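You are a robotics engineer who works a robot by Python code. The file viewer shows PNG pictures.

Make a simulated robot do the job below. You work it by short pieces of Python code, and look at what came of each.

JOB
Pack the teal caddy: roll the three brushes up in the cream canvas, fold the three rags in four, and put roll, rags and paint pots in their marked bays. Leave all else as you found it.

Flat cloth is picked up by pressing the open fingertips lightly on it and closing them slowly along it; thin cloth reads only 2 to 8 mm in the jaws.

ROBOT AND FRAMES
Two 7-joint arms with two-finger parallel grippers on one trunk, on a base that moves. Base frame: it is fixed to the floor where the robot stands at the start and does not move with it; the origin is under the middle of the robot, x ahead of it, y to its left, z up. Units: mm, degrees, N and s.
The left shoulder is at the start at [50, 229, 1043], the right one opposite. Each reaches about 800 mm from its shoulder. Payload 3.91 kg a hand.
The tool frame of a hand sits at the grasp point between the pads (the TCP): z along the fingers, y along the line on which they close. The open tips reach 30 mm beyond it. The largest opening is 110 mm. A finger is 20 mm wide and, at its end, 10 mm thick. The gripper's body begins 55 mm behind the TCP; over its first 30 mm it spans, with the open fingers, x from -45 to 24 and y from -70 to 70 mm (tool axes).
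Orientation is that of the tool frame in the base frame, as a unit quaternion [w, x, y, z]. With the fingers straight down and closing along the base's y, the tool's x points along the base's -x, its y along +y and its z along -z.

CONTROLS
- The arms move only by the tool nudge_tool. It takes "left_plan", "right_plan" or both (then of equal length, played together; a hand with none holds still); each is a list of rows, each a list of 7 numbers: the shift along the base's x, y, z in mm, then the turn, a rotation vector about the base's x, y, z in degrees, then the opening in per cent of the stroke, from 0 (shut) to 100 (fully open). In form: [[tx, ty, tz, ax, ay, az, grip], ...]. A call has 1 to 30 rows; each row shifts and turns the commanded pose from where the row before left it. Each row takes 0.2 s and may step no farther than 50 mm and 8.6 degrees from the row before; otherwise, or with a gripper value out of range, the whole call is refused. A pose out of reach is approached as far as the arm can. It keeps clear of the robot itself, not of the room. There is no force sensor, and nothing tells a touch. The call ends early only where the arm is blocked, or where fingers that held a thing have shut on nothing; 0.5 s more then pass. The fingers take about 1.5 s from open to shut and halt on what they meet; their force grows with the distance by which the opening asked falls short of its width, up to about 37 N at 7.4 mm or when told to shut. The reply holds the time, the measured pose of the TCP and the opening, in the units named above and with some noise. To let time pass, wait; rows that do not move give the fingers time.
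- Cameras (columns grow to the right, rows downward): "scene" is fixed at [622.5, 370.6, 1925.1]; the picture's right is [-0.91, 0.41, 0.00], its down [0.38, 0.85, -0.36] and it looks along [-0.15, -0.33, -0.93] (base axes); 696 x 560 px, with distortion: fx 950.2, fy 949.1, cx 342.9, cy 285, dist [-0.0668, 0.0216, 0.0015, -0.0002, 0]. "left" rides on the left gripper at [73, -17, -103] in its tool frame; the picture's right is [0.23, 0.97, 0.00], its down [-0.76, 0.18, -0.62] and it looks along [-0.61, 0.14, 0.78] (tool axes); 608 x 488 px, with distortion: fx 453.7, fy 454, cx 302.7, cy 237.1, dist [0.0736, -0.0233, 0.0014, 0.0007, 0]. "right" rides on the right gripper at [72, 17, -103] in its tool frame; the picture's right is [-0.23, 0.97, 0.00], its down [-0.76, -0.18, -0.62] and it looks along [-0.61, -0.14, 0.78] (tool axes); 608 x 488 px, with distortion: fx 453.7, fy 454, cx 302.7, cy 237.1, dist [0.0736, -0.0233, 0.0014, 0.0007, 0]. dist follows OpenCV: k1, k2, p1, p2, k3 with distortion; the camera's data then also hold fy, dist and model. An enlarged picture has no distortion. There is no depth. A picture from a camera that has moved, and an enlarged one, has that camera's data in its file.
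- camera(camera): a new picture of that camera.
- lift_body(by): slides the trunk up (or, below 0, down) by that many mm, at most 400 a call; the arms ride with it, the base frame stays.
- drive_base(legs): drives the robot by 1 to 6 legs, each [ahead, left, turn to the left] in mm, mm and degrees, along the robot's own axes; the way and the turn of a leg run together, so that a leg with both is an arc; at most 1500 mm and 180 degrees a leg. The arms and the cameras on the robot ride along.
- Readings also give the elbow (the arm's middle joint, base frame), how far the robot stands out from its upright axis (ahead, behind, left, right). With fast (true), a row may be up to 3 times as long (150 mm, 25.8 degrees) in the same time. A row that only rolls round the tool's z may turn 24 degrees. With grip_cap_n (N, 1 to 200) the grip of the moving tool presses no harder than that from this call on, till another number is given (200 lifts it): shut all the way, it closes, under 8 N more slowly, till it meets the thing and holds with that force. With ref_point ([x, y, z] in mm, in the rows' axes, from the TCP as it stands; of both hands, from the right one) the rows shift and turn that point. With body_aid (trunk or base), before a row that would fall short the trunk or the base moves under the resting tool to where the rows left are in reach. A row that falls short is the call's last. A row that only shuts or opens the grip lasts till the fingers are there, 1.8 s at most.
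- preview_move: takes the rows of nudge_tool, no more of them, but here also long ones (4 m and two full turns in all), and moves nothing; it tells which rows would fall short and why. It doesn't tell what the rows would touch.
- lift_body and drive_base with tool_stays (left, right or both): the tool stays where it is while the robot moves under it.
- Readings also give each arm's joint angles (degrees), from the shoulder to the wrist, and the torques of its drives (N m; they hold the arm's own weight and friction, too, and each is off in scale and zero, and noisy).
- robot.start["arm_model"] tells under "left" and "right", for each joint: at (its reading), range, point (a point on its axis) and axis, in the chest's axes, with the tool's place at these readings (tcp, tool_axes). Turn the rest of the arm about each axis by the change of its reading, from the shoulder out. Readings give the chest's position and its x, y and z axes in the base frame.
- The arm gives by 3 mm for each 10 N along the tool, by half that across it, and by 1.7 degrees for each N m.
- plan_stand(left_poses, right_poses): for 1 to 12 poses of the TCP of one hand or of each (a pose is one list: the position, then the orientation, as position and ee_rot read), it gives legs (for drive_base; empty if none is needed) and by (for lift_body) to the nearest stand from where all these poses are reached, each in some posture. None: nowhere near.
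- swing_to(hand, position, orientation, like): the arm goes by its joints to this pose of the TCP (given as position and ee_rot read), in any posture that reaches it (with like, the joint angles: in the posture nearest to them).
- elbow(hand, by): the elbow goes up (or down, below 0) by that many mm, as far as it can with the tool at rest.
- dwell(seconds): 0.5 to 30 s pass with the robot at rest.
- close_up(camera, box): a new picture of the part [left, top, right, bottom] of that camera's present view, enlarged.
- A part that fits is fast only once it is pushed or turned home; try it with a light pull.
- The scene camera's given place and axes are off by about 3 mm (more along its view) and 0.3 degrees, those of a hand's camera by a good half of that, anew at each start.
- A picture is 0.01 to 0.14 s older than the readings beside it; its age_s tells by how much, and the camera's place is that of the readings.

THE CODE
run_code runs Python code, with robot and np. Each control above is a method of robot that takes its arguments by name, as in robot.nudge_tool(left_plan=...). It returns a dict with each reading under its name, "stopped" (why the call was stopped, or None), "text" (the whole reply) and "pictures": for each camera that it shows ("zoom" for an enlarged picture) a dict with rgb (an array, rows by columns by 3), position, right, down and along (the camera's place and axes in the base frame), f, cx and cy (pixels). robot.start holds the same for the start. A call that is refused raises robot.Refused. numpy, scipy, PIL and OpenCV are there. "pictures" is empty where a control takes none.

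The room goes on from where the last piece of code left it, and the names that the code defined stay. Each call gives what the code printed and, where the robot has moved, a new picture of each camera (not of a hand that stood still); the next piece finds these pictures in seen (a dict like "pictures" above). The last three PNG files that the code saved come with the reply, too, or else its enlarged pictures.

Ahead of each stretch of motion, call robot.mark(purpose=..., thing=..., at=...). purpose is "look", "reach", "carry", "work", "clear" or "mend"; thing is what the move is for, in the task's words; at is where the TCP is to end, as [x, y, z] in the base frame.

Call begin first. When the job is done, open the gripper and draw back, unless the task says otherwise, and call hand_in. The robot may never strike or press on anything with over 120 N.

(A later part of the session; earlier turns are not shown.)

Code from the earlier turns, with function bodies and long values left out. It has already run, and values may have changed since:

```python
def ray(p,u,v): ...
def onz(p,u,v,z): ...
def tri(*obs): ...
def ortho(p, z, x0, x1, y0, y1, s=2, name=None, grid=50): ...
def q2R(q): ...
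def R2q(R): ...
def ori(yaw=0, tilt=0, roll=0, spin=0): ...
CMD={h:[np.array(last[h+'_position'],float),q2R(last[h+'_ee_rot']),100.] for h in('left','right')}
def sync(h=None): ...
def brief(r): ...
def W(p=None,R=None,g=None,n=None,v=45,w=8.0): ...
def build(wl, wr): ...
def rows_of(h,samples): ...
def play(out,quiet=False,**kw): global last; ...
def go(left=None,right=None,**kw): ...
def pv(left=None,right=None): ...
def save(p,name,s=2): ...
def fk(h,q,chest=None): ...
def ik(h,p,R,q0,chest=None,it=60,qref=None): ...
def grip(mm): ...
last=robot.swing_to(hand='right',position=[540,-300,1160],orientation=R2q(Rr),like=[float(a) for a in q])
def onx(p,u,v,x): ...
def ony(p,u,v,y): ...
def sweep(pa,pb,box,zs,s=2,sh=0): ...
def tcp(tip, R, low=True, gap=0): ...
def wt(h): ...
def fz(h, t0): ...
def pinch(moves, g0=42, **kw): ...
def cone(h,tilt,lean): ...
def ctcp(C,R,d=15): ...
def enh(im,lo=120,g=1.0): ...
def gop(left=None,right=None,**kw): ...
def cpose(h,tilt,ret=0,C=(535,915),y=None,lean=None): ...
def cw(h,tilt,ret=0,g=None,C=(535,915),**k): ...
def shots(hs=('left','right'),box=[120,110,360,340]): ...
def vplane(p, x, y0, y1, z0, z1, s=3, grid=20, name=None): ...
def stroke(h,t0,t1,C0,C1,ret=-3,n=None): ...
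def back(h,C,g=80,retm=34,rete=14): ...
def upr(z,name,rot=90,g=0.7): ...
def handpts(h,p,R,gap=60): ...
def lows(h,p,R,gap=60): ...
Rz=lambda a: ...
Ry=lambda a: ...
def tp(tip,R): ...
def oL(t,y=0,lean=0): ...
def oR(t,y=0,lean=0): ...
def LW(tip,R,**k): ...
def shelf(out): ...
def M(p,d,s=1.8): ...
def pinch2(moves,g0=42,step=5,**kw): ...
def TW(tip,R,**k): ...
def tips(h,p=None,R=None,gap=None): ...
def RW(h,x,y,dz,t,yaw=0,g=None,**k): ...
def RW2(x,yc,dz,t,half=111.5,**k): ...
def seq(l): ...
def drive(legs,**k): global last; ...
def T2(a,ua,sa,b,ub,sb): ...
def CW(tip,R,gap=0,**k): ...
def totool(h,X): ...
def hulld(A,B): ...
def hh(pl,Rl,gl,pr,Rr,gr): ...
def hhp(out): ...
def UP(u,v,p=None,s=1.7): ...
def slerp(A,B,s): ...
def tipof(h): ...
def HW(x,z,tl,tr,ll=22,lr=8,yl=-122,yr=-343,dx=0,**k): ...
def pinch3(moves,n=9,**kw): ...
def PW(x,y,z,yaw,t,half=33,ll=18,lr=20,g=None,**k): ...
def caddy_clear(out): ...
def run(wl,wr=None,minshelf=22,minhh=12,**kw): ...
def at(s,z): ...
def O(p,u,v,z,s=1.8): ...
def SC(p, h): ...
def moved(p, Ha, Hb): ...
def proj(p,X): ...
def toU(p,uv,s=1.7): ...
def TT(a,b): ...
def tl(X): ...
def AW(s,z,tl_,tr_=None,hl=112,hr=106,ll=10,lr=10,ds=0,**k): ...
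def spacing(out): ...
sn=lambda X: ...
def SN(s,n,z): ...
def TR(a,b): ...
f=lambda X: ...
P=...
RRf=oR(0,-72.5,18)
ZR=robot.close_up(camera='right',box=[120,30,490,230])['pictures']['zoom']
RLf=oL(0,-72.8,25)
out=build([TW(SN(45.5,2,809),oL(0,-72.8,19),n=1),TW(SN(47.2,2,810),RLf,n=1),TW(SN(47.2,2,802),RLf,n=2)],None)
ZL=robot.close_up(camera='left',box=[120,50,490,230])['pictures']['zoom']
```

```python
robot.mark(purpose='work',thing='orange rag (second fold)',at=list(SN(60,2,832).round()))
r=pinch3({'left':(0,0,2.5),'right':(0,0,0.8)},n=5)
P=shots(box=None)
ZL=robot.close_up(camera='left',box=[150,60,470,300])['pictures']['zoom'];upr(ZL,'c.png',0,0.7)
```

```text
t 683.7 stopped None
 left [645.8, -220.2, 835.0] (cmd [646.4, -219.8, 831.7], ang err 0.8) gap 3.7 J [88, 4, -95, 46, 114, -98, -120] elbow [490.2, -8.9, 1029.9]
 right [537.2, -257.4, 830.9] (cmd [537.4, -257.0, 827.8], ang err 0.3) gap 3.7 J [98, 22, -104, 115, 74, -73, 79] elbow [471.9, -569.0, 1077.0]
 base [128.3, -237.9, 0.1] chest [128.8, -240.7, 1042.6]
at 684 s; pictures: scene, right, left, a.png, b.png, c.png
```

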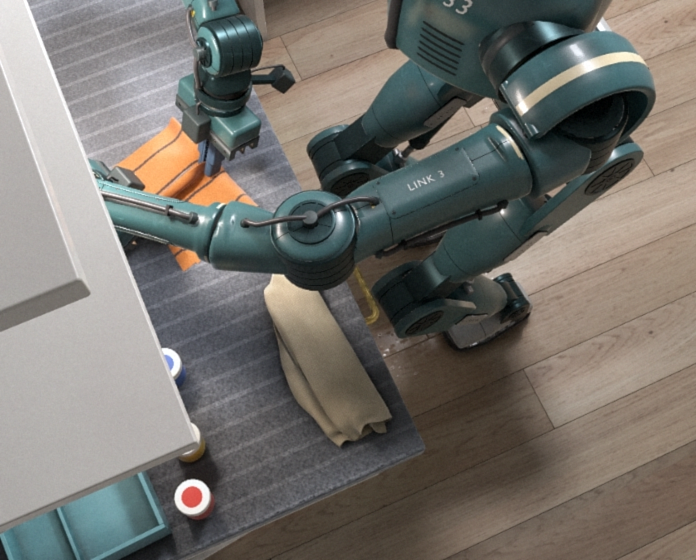

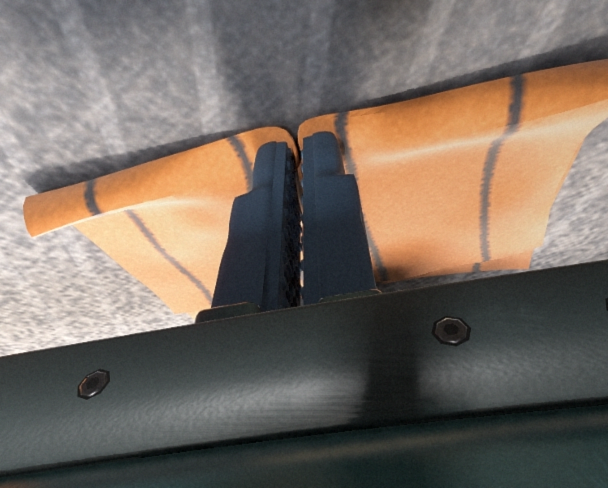

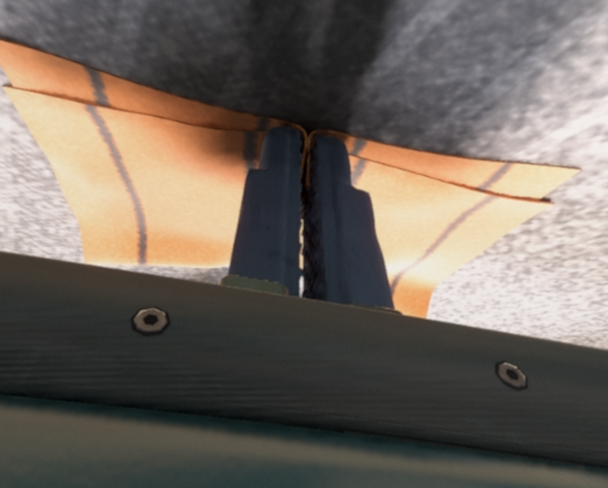

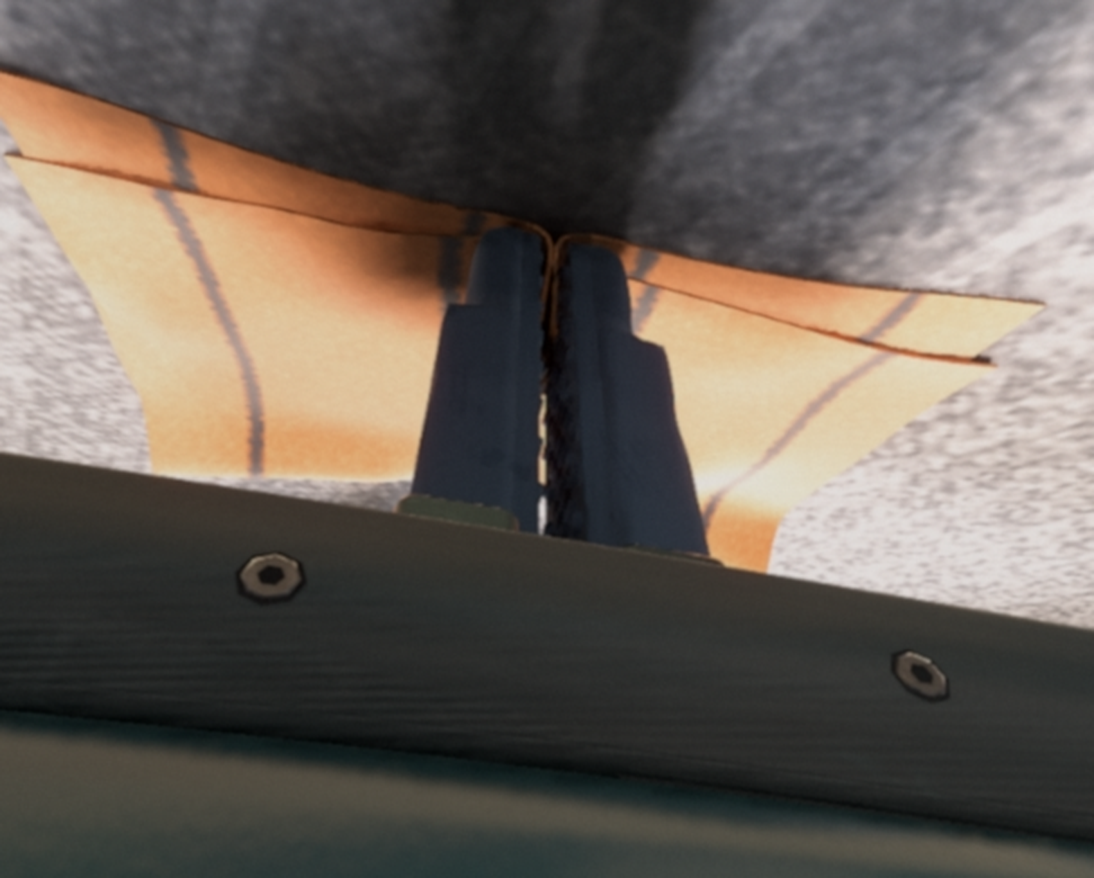

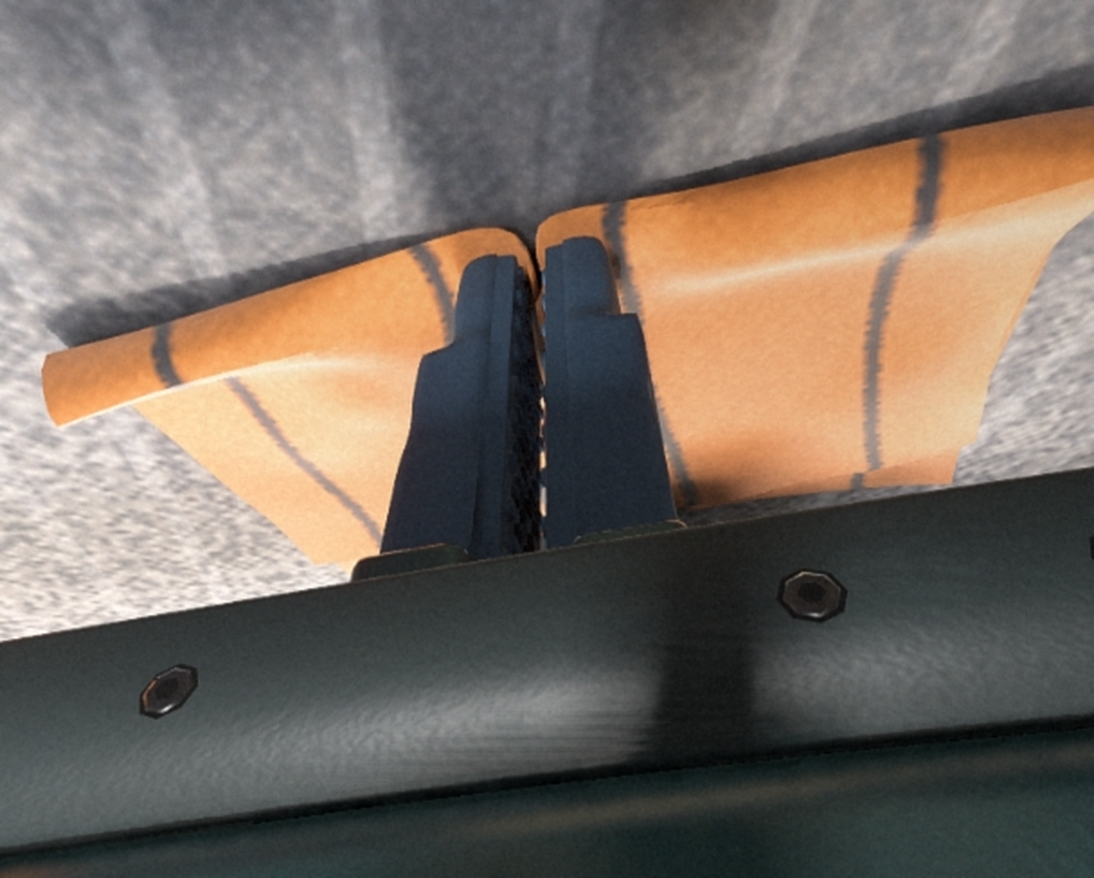

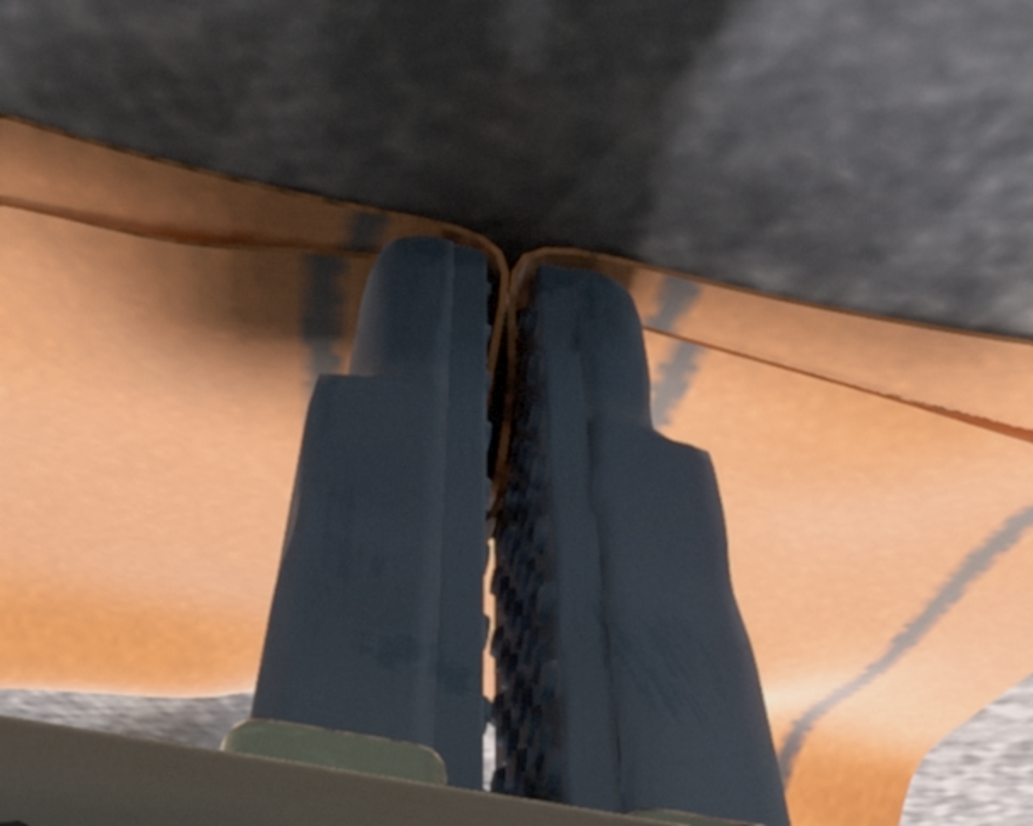

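```python
mid=(tipof('left')+tipof('right'))/2;hs=np.linalg.norm((tipof('left')-tipof('right'))[:2])/2;print(mid,hs)
K2=dict(half=hs,ll=24,lr=18)
lift=[PW(mid[0],mid[1],825,-71.5,0,v=10,**K2),PW(mid[0],mid[1],900,-70,0,v=16,**K2)]
carry=[PW(625,-238,925,-35,10,v=22,w=6,**K2),PW(690,-240,955,-10,28,v=22,w=6,**K2),PW(760,-241,962,2,38,v=22,**K2),PW(850,-240,955,3,46,v=20,**K2),PW(895,-238,936,3,48,v=12,**K2)]
lay=[PW(886,-238,914,3,46,v=12,**K2),PW(866,-239,888,3,42,v=14,**K2),PW(848,-240,863,3,36,v=14,**K2),PW(839,-240,850,3,33,v=10,**K2)]
out=build(*seq(lift+carry+lay));shelf(out);hhp(out);caddy_clear(out)
pv(*seq(lift+carry));pv(out)
robot.mark(purpose='work',thing='orange rag (second fold)',at=[590,-240,928])
r=run(*seq(lift))
if r: P=shots(box=None)
```

```text
[ 590.26161692 -238.86353329  801.9       ] 46.6107283787757
left shelf clearance 39
right shelf clearance 46
hand-hand (61, 'body', 'body', 10)
left caddy clearance (22, 'fing', 4, 44)
right caddy clearance (22, 'fing', 2, 44)
35 rows; every row is in reach
45 rows; every row is in reach
8 rows; every row is in reach
t 685.8 stopped None
 left [644.9, -218.8, 929.5] (cmd [645.5, -218.7, 928.9], ang err 0.7) gap 3.7 J [97, 6, -91, 49, 118, -105, -113] elbow [488.1, -2.1, 1079.1]
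 right [537.7, -259.2, 926.3] (cmd [537.8, -258.0, 927.0], ang err 0.3) gap 3.4 J [107, 24, -95, 114, 88, -79, 71] elbow [458.9, -578.1, 1126.0]
 base [128.3, -237.9, 0.1] chest [129.6, -240.6, 1041.8]
at 686 s; pictures: scene, right, left, a.png, b.png
```

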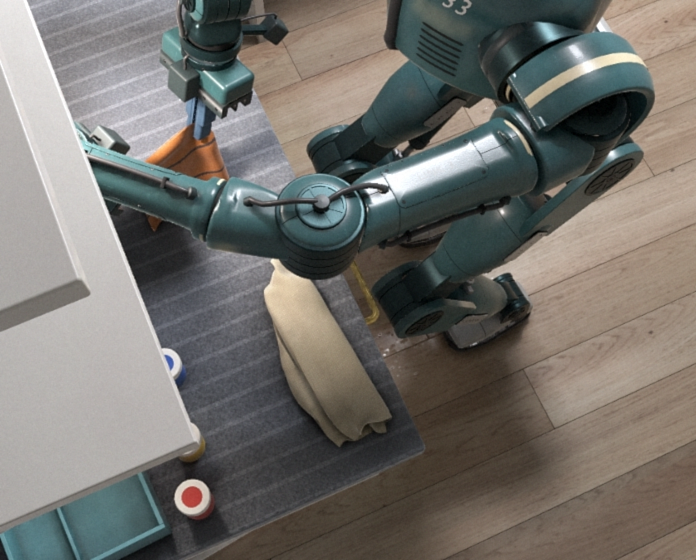

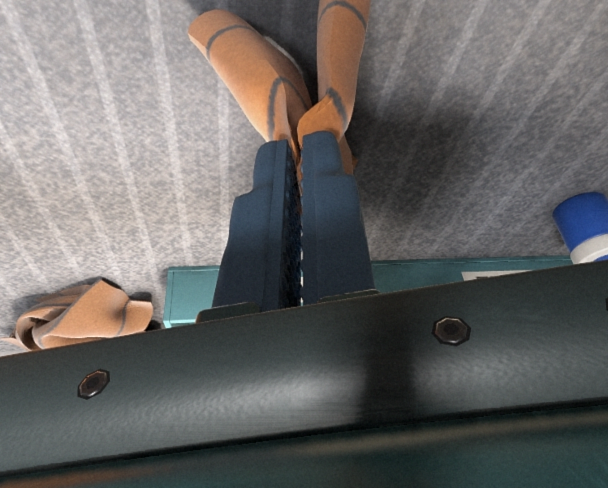

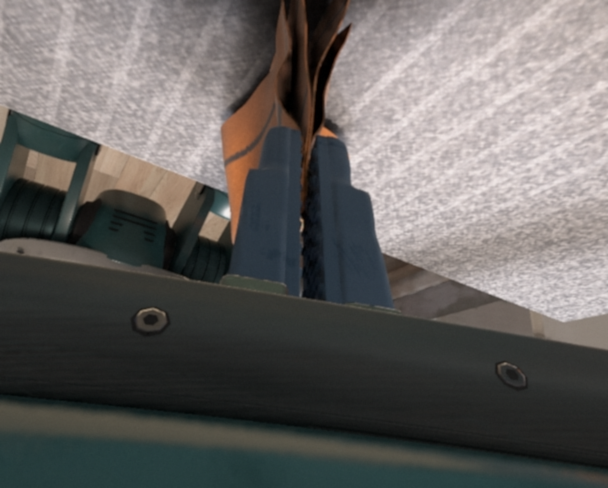

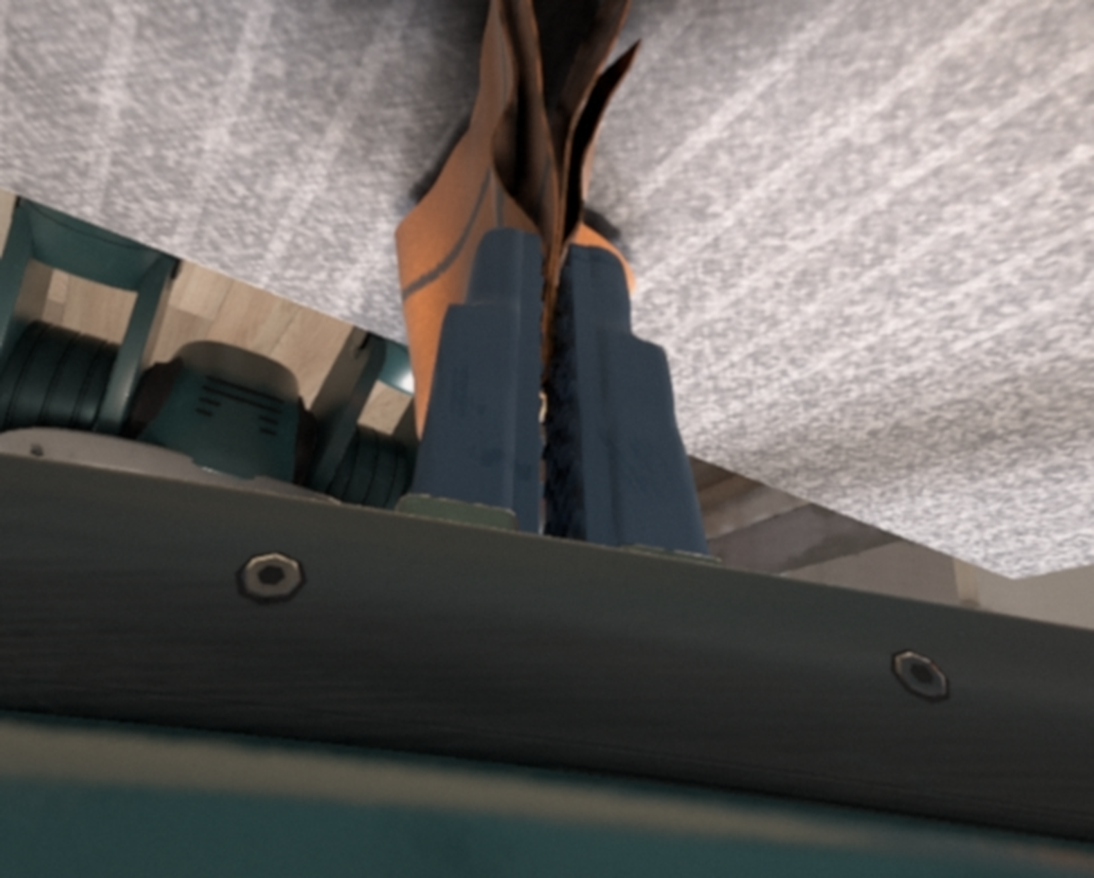

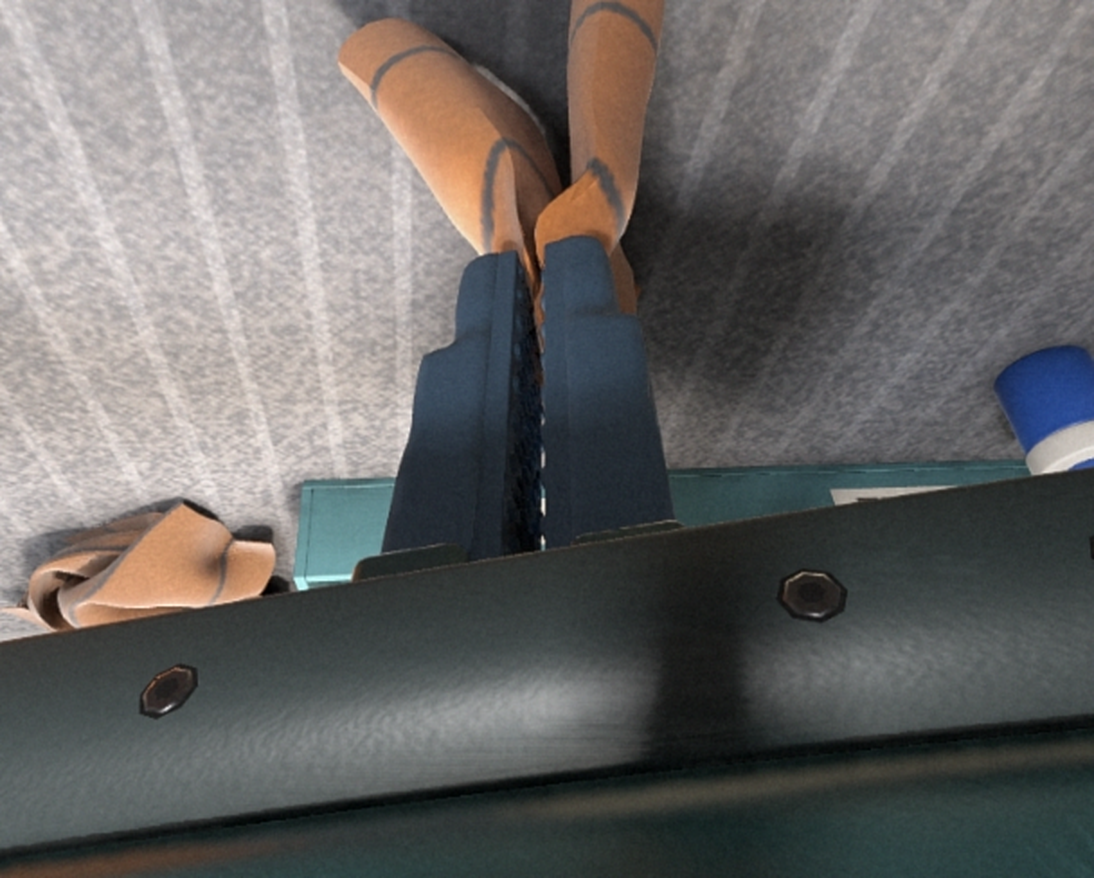

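```python
robot.mark(purpose='carry',thing='orange rag',at=[820,-240,875])
r=run(*seq(carry))
if r: P=shots(box=None)
```

```text
27 rows; every row is in reach
t 692.2 stopped None
 left [871.3, -180.9, 955.4] (cmd [871.6, -180.3, 955.8], ang err 0.4) gap 3.4 J [94, 15, -93, 50, 85, -40, -58] elbow [483.0, 47.9, 1064.0]
 right [876.1, -295.6, 953.6] (cmd [876.8, -294.9, 953.6], ang err 0.5) gap 3.4 J [93, 12, -89, 46, 82, -44, -63] elbow [487.0, -513.0, 1058.9]
 base [128.3, -237.9, 0.1] chest [129.3, -240.6, 1042.6]
at 693 s; pictures: scene, right, left, a.png, b.png
```

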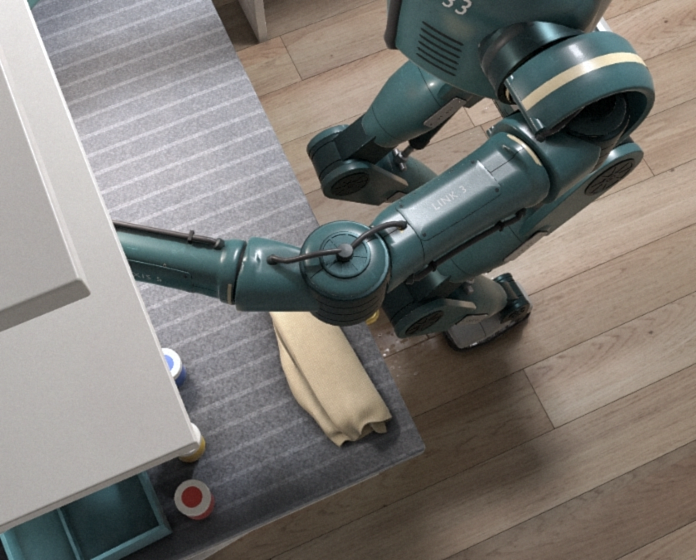

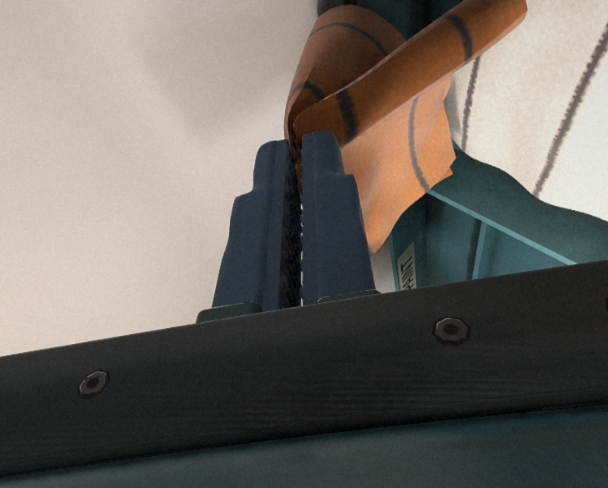

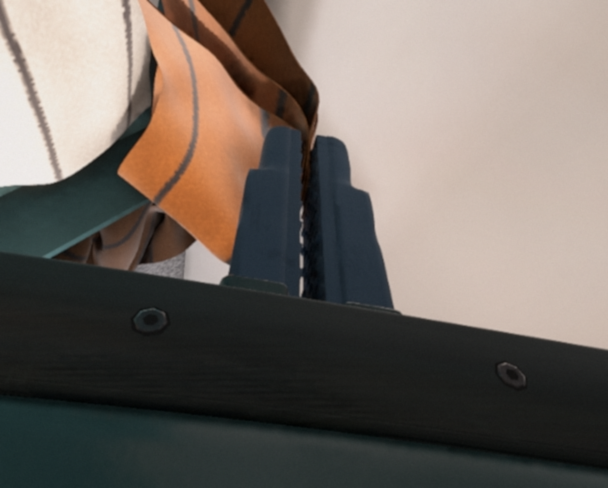

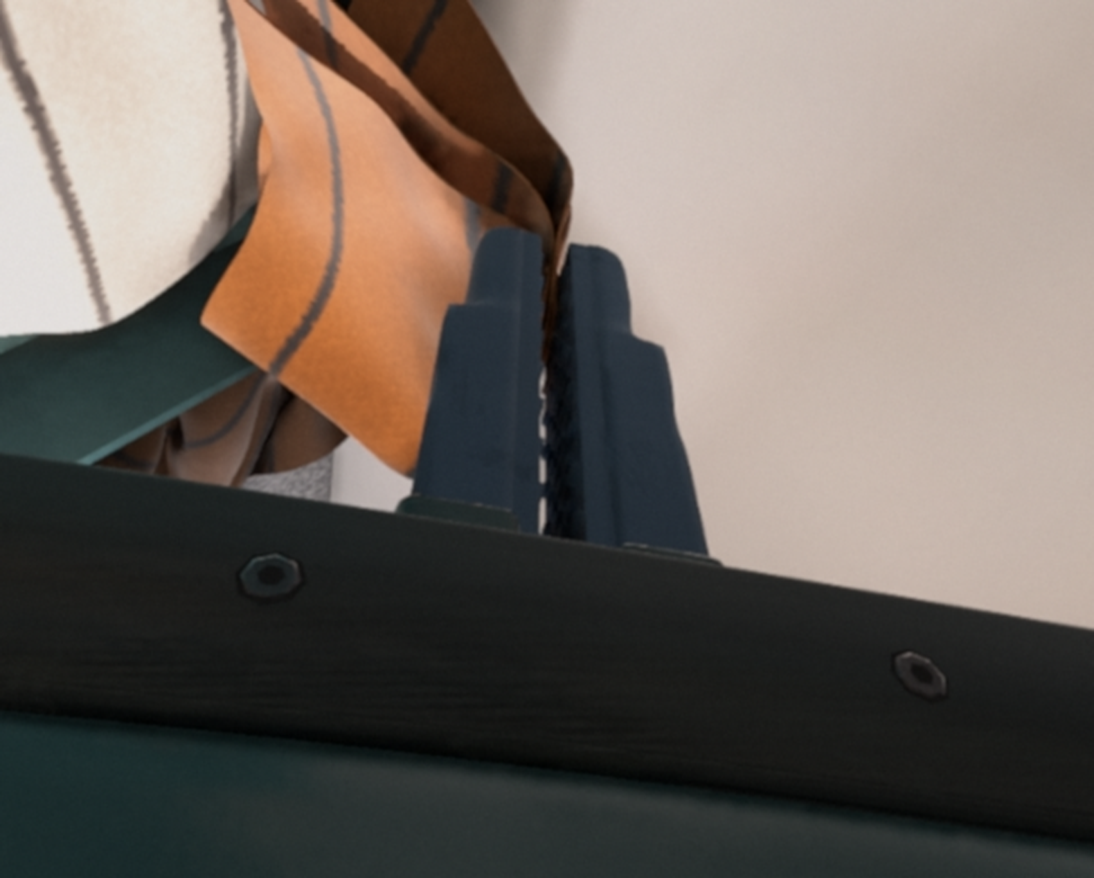

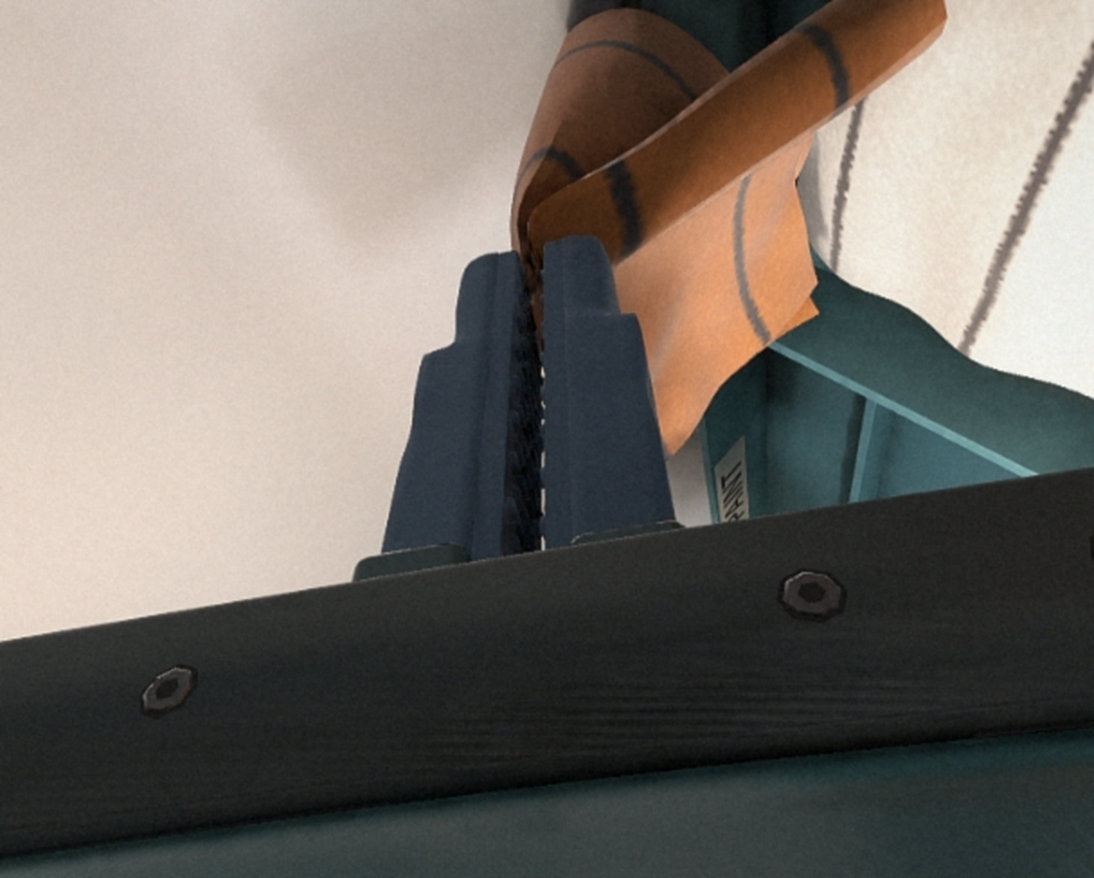

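```python
print('near fold end',T2(P['right'],(945,20),1.8,P['left'],(203,322),1.8))
print('near stripe',T2(P['right'],(845,105),1.8,P['left'],(275,372),1.8))
for n,(u,v) in dict(far_end=(620,10),far_end2=(570,30),corner=(818,315),corner2=(815,283)).items():
    o,d=ray(P['right'],u/1.8,v/1.8)
    print(n,[ (o+d*(y-o[1])/d[1]).round().tolist() for y in ((-305,-295,-285) if 'far' in n else (-200,-190,-180))])
print('white',[O(P['right'],u,v,z).round().tolist() for u,v,z in[(825,255,822),(965,352,822),(850,110,822),(1090,400,825)]])
print('back wall top',O(P['right'],715,520,848).round(),O(P['right'],700,440,848).round(),'divider',O(P['right'],775,345,848).round(),O(P['right'],1035,475,848).round())
```

```text
near fold end (array([ 870.1, -293. ,  848.1]), [2.1, 2.1])
near stripe (array([ 874.8, -291. ,  874. ]), [0.8, 0.8])
far_end [[917.0, -305.0, 888.0], [928.0, -295.0, 876.0], [939.0, -285.0, 865.0]]
far_end2 [[921.0, -305.0, 897.0], [933.0, -295.0, 886.0], [944.0, -285.0, 876.0]]
corner [[885.0, -200.0, 852.0], [888.0, -190.0, 845.0], [892.0, -180.0, 838.0]]
corner2 [[892.0, -200.0, 843.0], [896.0, -190.0, 835.0], [900.0, -180.0, 828.0]]
white [[901.0, -187.0, 822.0], [851.0, -174.0, 822.0], [901.0, -243.0, 822.0], [817.0, -183.0, 825.0]]
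back wall top [925.   7. 848.] [933. -69. 848.] divider [ 900. -168.  848.] [ 817. -174.  848.]
at 693 s; pictures: none, as the robot has not moved
```

```python
r=run(*seq([PW(922,-242,932,3,62,v=10,w=4,**K2),PW(924,-243,915,3,62,v=8,**K2)]))
if r:
    P=shots(box=None)
```

```text
7 rows; every row is in reach
t 695.4 stopped None
 left [896.7, -186.1, 929.4] (cmd [896.8, -185.5, 929.4], ang err 0.2) gap 3.4 J [90, 13, -99, 50, 66, -22, -44] elbow [484.9, 40.9, 1041.8]
 right [901.5, -301.1, 926.6] (cmd [901.8, -300.1, 926.9], ang err 0.4) gap 3.4 J [89, 13, -96, 47, 69, -24, -53] elbow [486.9, -518.1, 1036.9]
 base [128.3, -237.9, 0.1] chest [129.3, -240.6, 1042.5]
at 696 s; pictures: scene, right, left, a.png, b.png
```

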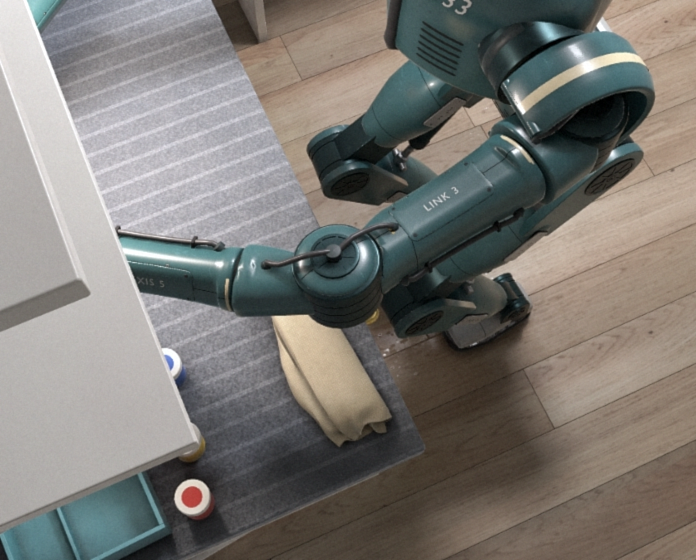

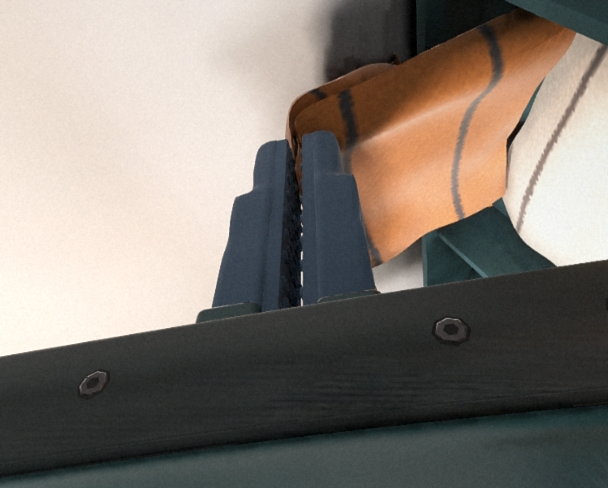

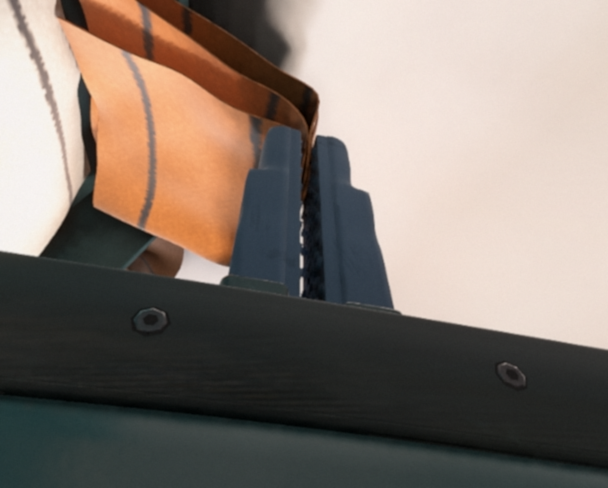

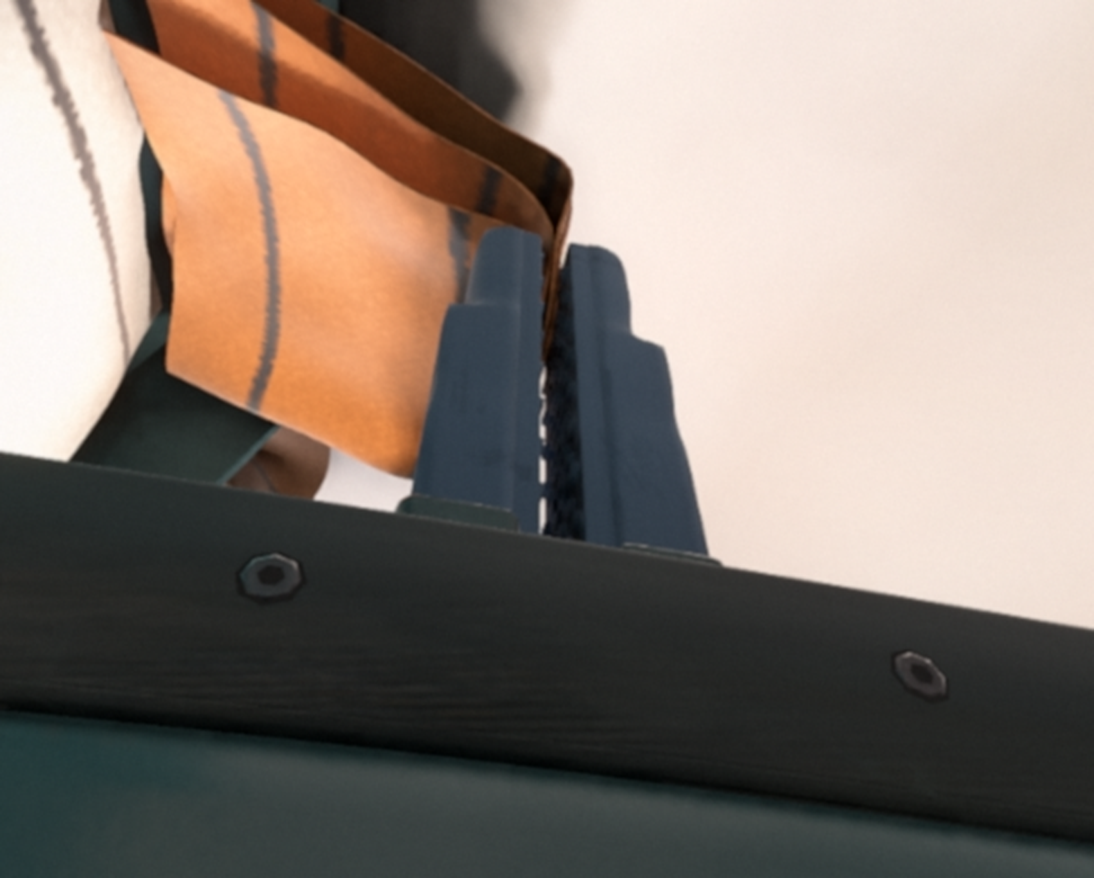

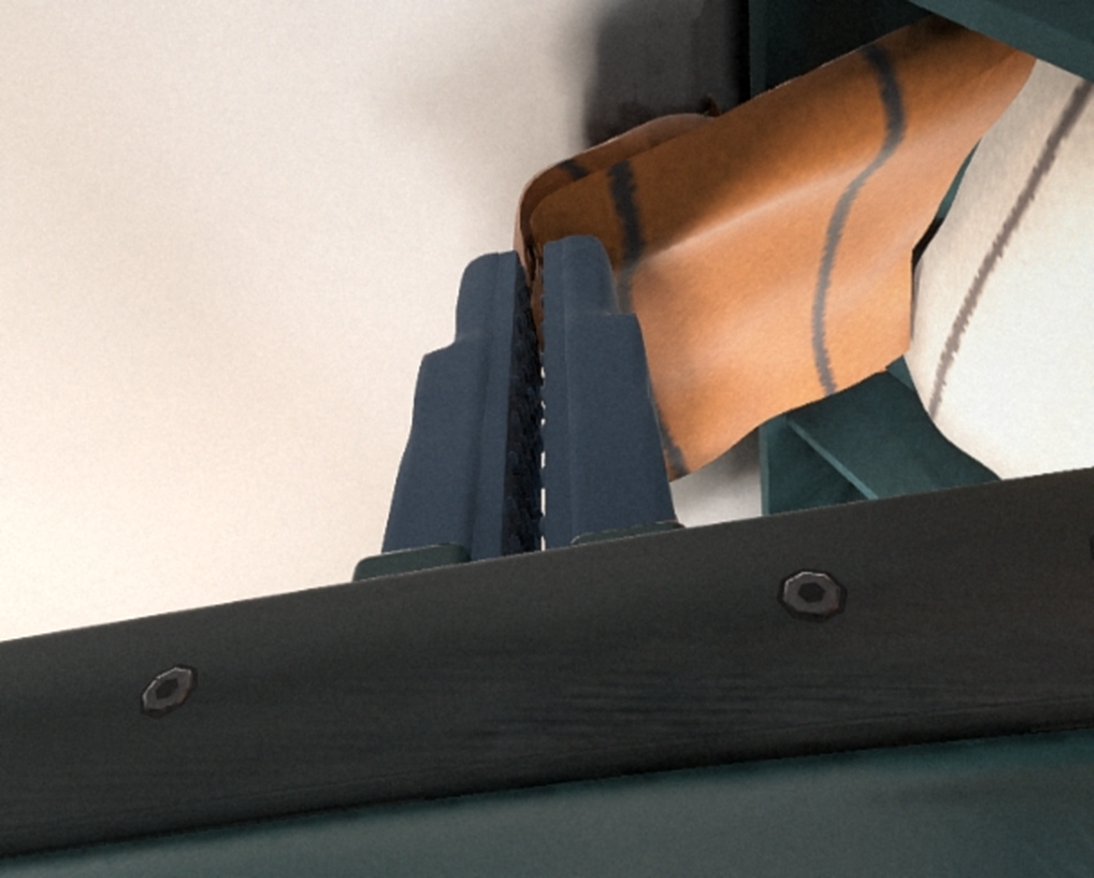

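```python
lay=[PW(903,-243,907,3,59,v=11,**K2),PW(877,-244,896,3,53,v=13,**K2),PW(854,-245,878,3,46,v=13,**K2),PW(840,-245,860,3,40,v=12,**K2),PW(835,-246,847,3,37,v=9,**K2)]
out=build(*seq(lay));caddy_clear(out)
r=run(out)
if r:
    for h in('left','right'): print(np.array(last[h+'_position'])-CMD[h][0])
    P=shots(box=None)
```

```text
left caddy clearance (24, 'fing', 4, 9)
right caddy clearance (15, 'fing', 2, 9)
10 rows; every row is in reach
t 698.4 stopped None
 left [815.6, -188.6, 871.1] (cmd [815.5, -188.1, 870.4], ang err 0.5) gap 3.4 J [90, 20, -98, 64, 83, -41, -47] elbow [477.1, 75.8, 1042.1]
 right [820.9, -303.6, 868.5] (cmd [820.8, -302.7, 868.3], ang err 0.6) gap 3.4 J [89, 19, -94, 61, 82, -46, -53] elbow [479.0, -552.1, 1036.2]
 base [128.3, -237.9, 0.1] chest [129.3, -240.6, 1043.1]
[ 0.14898315 -0.46902043  0.71230472]
[ 0.12267295 -0.89669469  0.21357482]
at 698 s; pictures: scene, right, left, a.png, b.png
```

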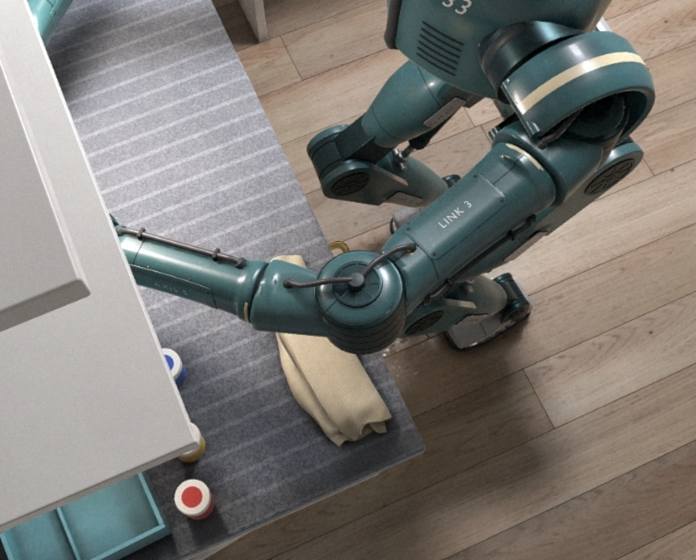

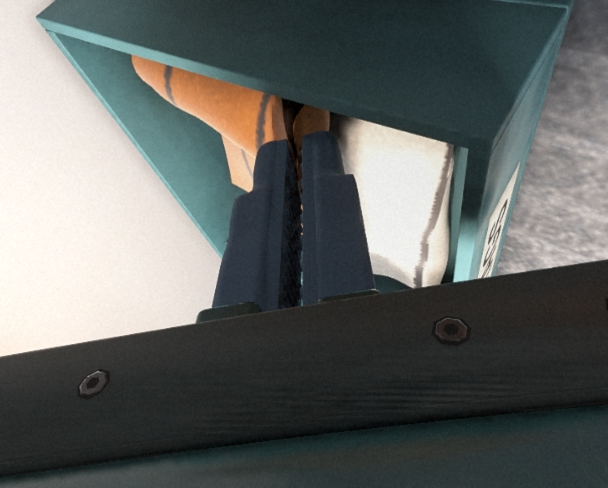

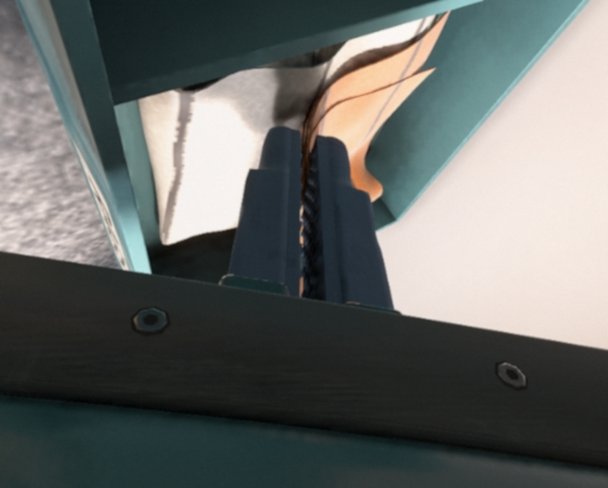

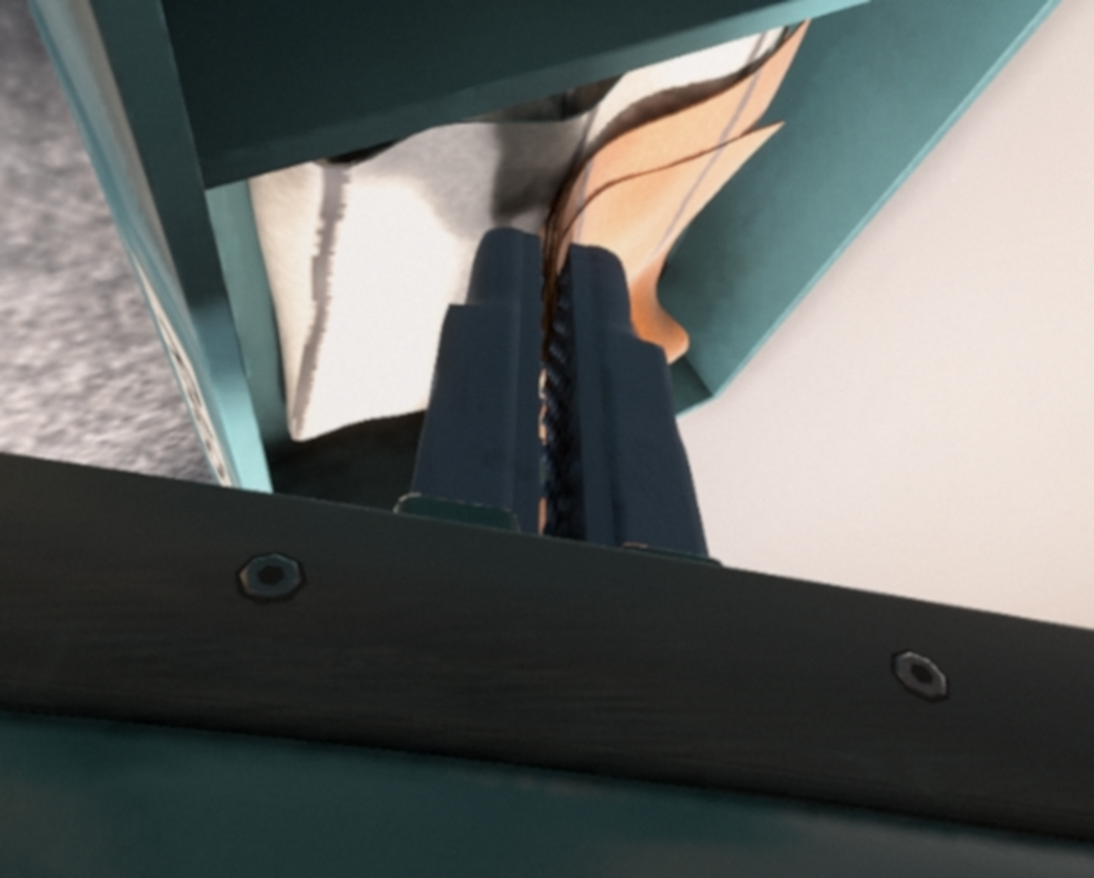

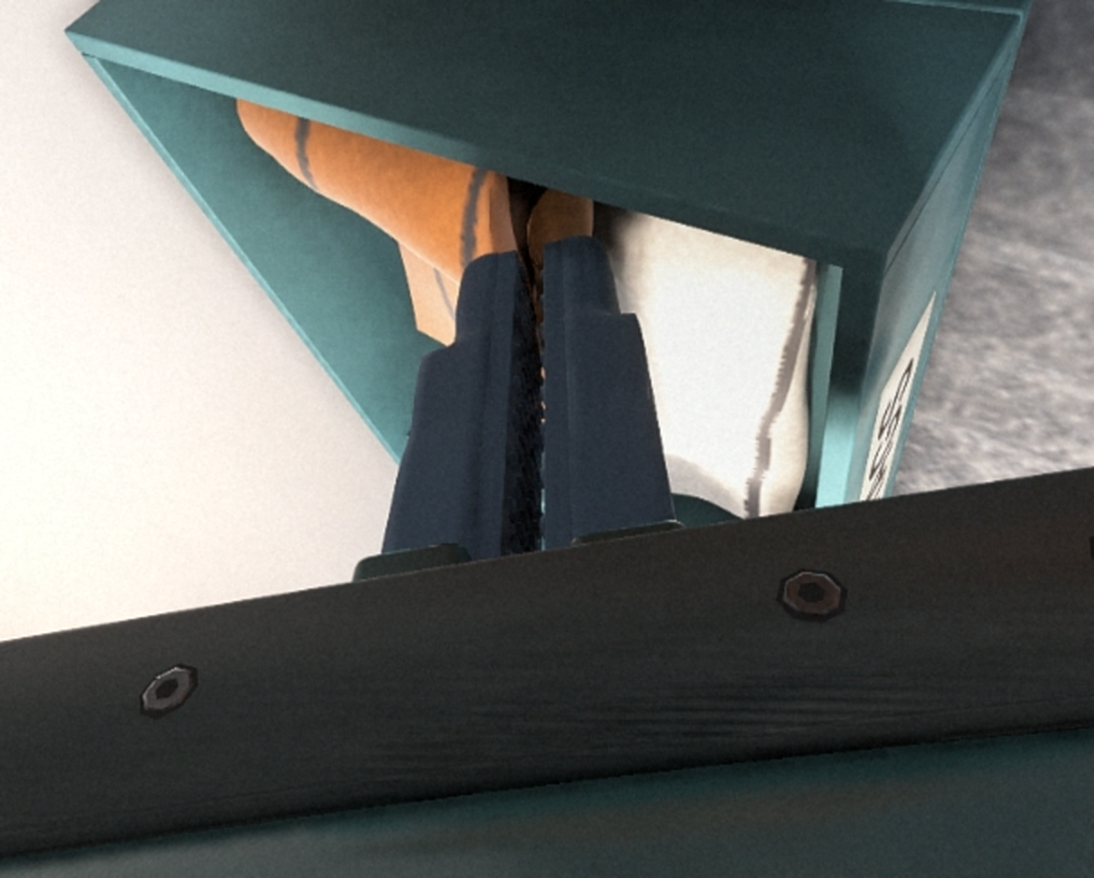

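```python
robot.mark(purpose='clear',thing='orange rag',at=[770,-246,955])
rel=[PW(835,-246,849,3,37,g=grip(15),n=2,**K2),PW(817,-247,874,3,37,g=grip(17),v=12,**K2),PW(795,-248,905,3,35,g=grip(20),v=18,**K2)]
wl,wr=seq(rel)
wl+=[TW((800,-175,950),oL(22,3,10),g=grip(44),v=30)]
wr+=[TW((790,-350,950),oR(25,-10,8),g=grip(44),v=30)]
out=build(wl,wr);caddy_clear(out);shelf(out)
r=run(out)
if r: P=shots(box=None)
```

```text
left caddy clearance (20, 'fing', 0, 1)
right caddy clearance (14, 'fing', 2, 0)
left shelf clearance 24
right shelf clearance 26
11 rows; every row is in reach
t 701.1 stopped None
 left [789.1, -170.1, 977.8] (cmd [788.7, -170.4, 977.4], ang err 0.6) gap 43.9 J [104, 13, -96, 53, 95, -73, -48] elbow [478.2, 38.2, 1115.1]
 right [777.0, -353.2, 976.7] (cmd [776.9, -351.9, 976.9], ang err 0.1) gap 44.2 J [104, 21, -96, 65, 87, -74, -36] elbow [467.9, -561.0, 1116.0]
 base [128.3, -237.9, 0.1] chest [129.8, -240.7, 1043.9]
at 701 s; pictures: scene, right, left, a.png, b.png
```

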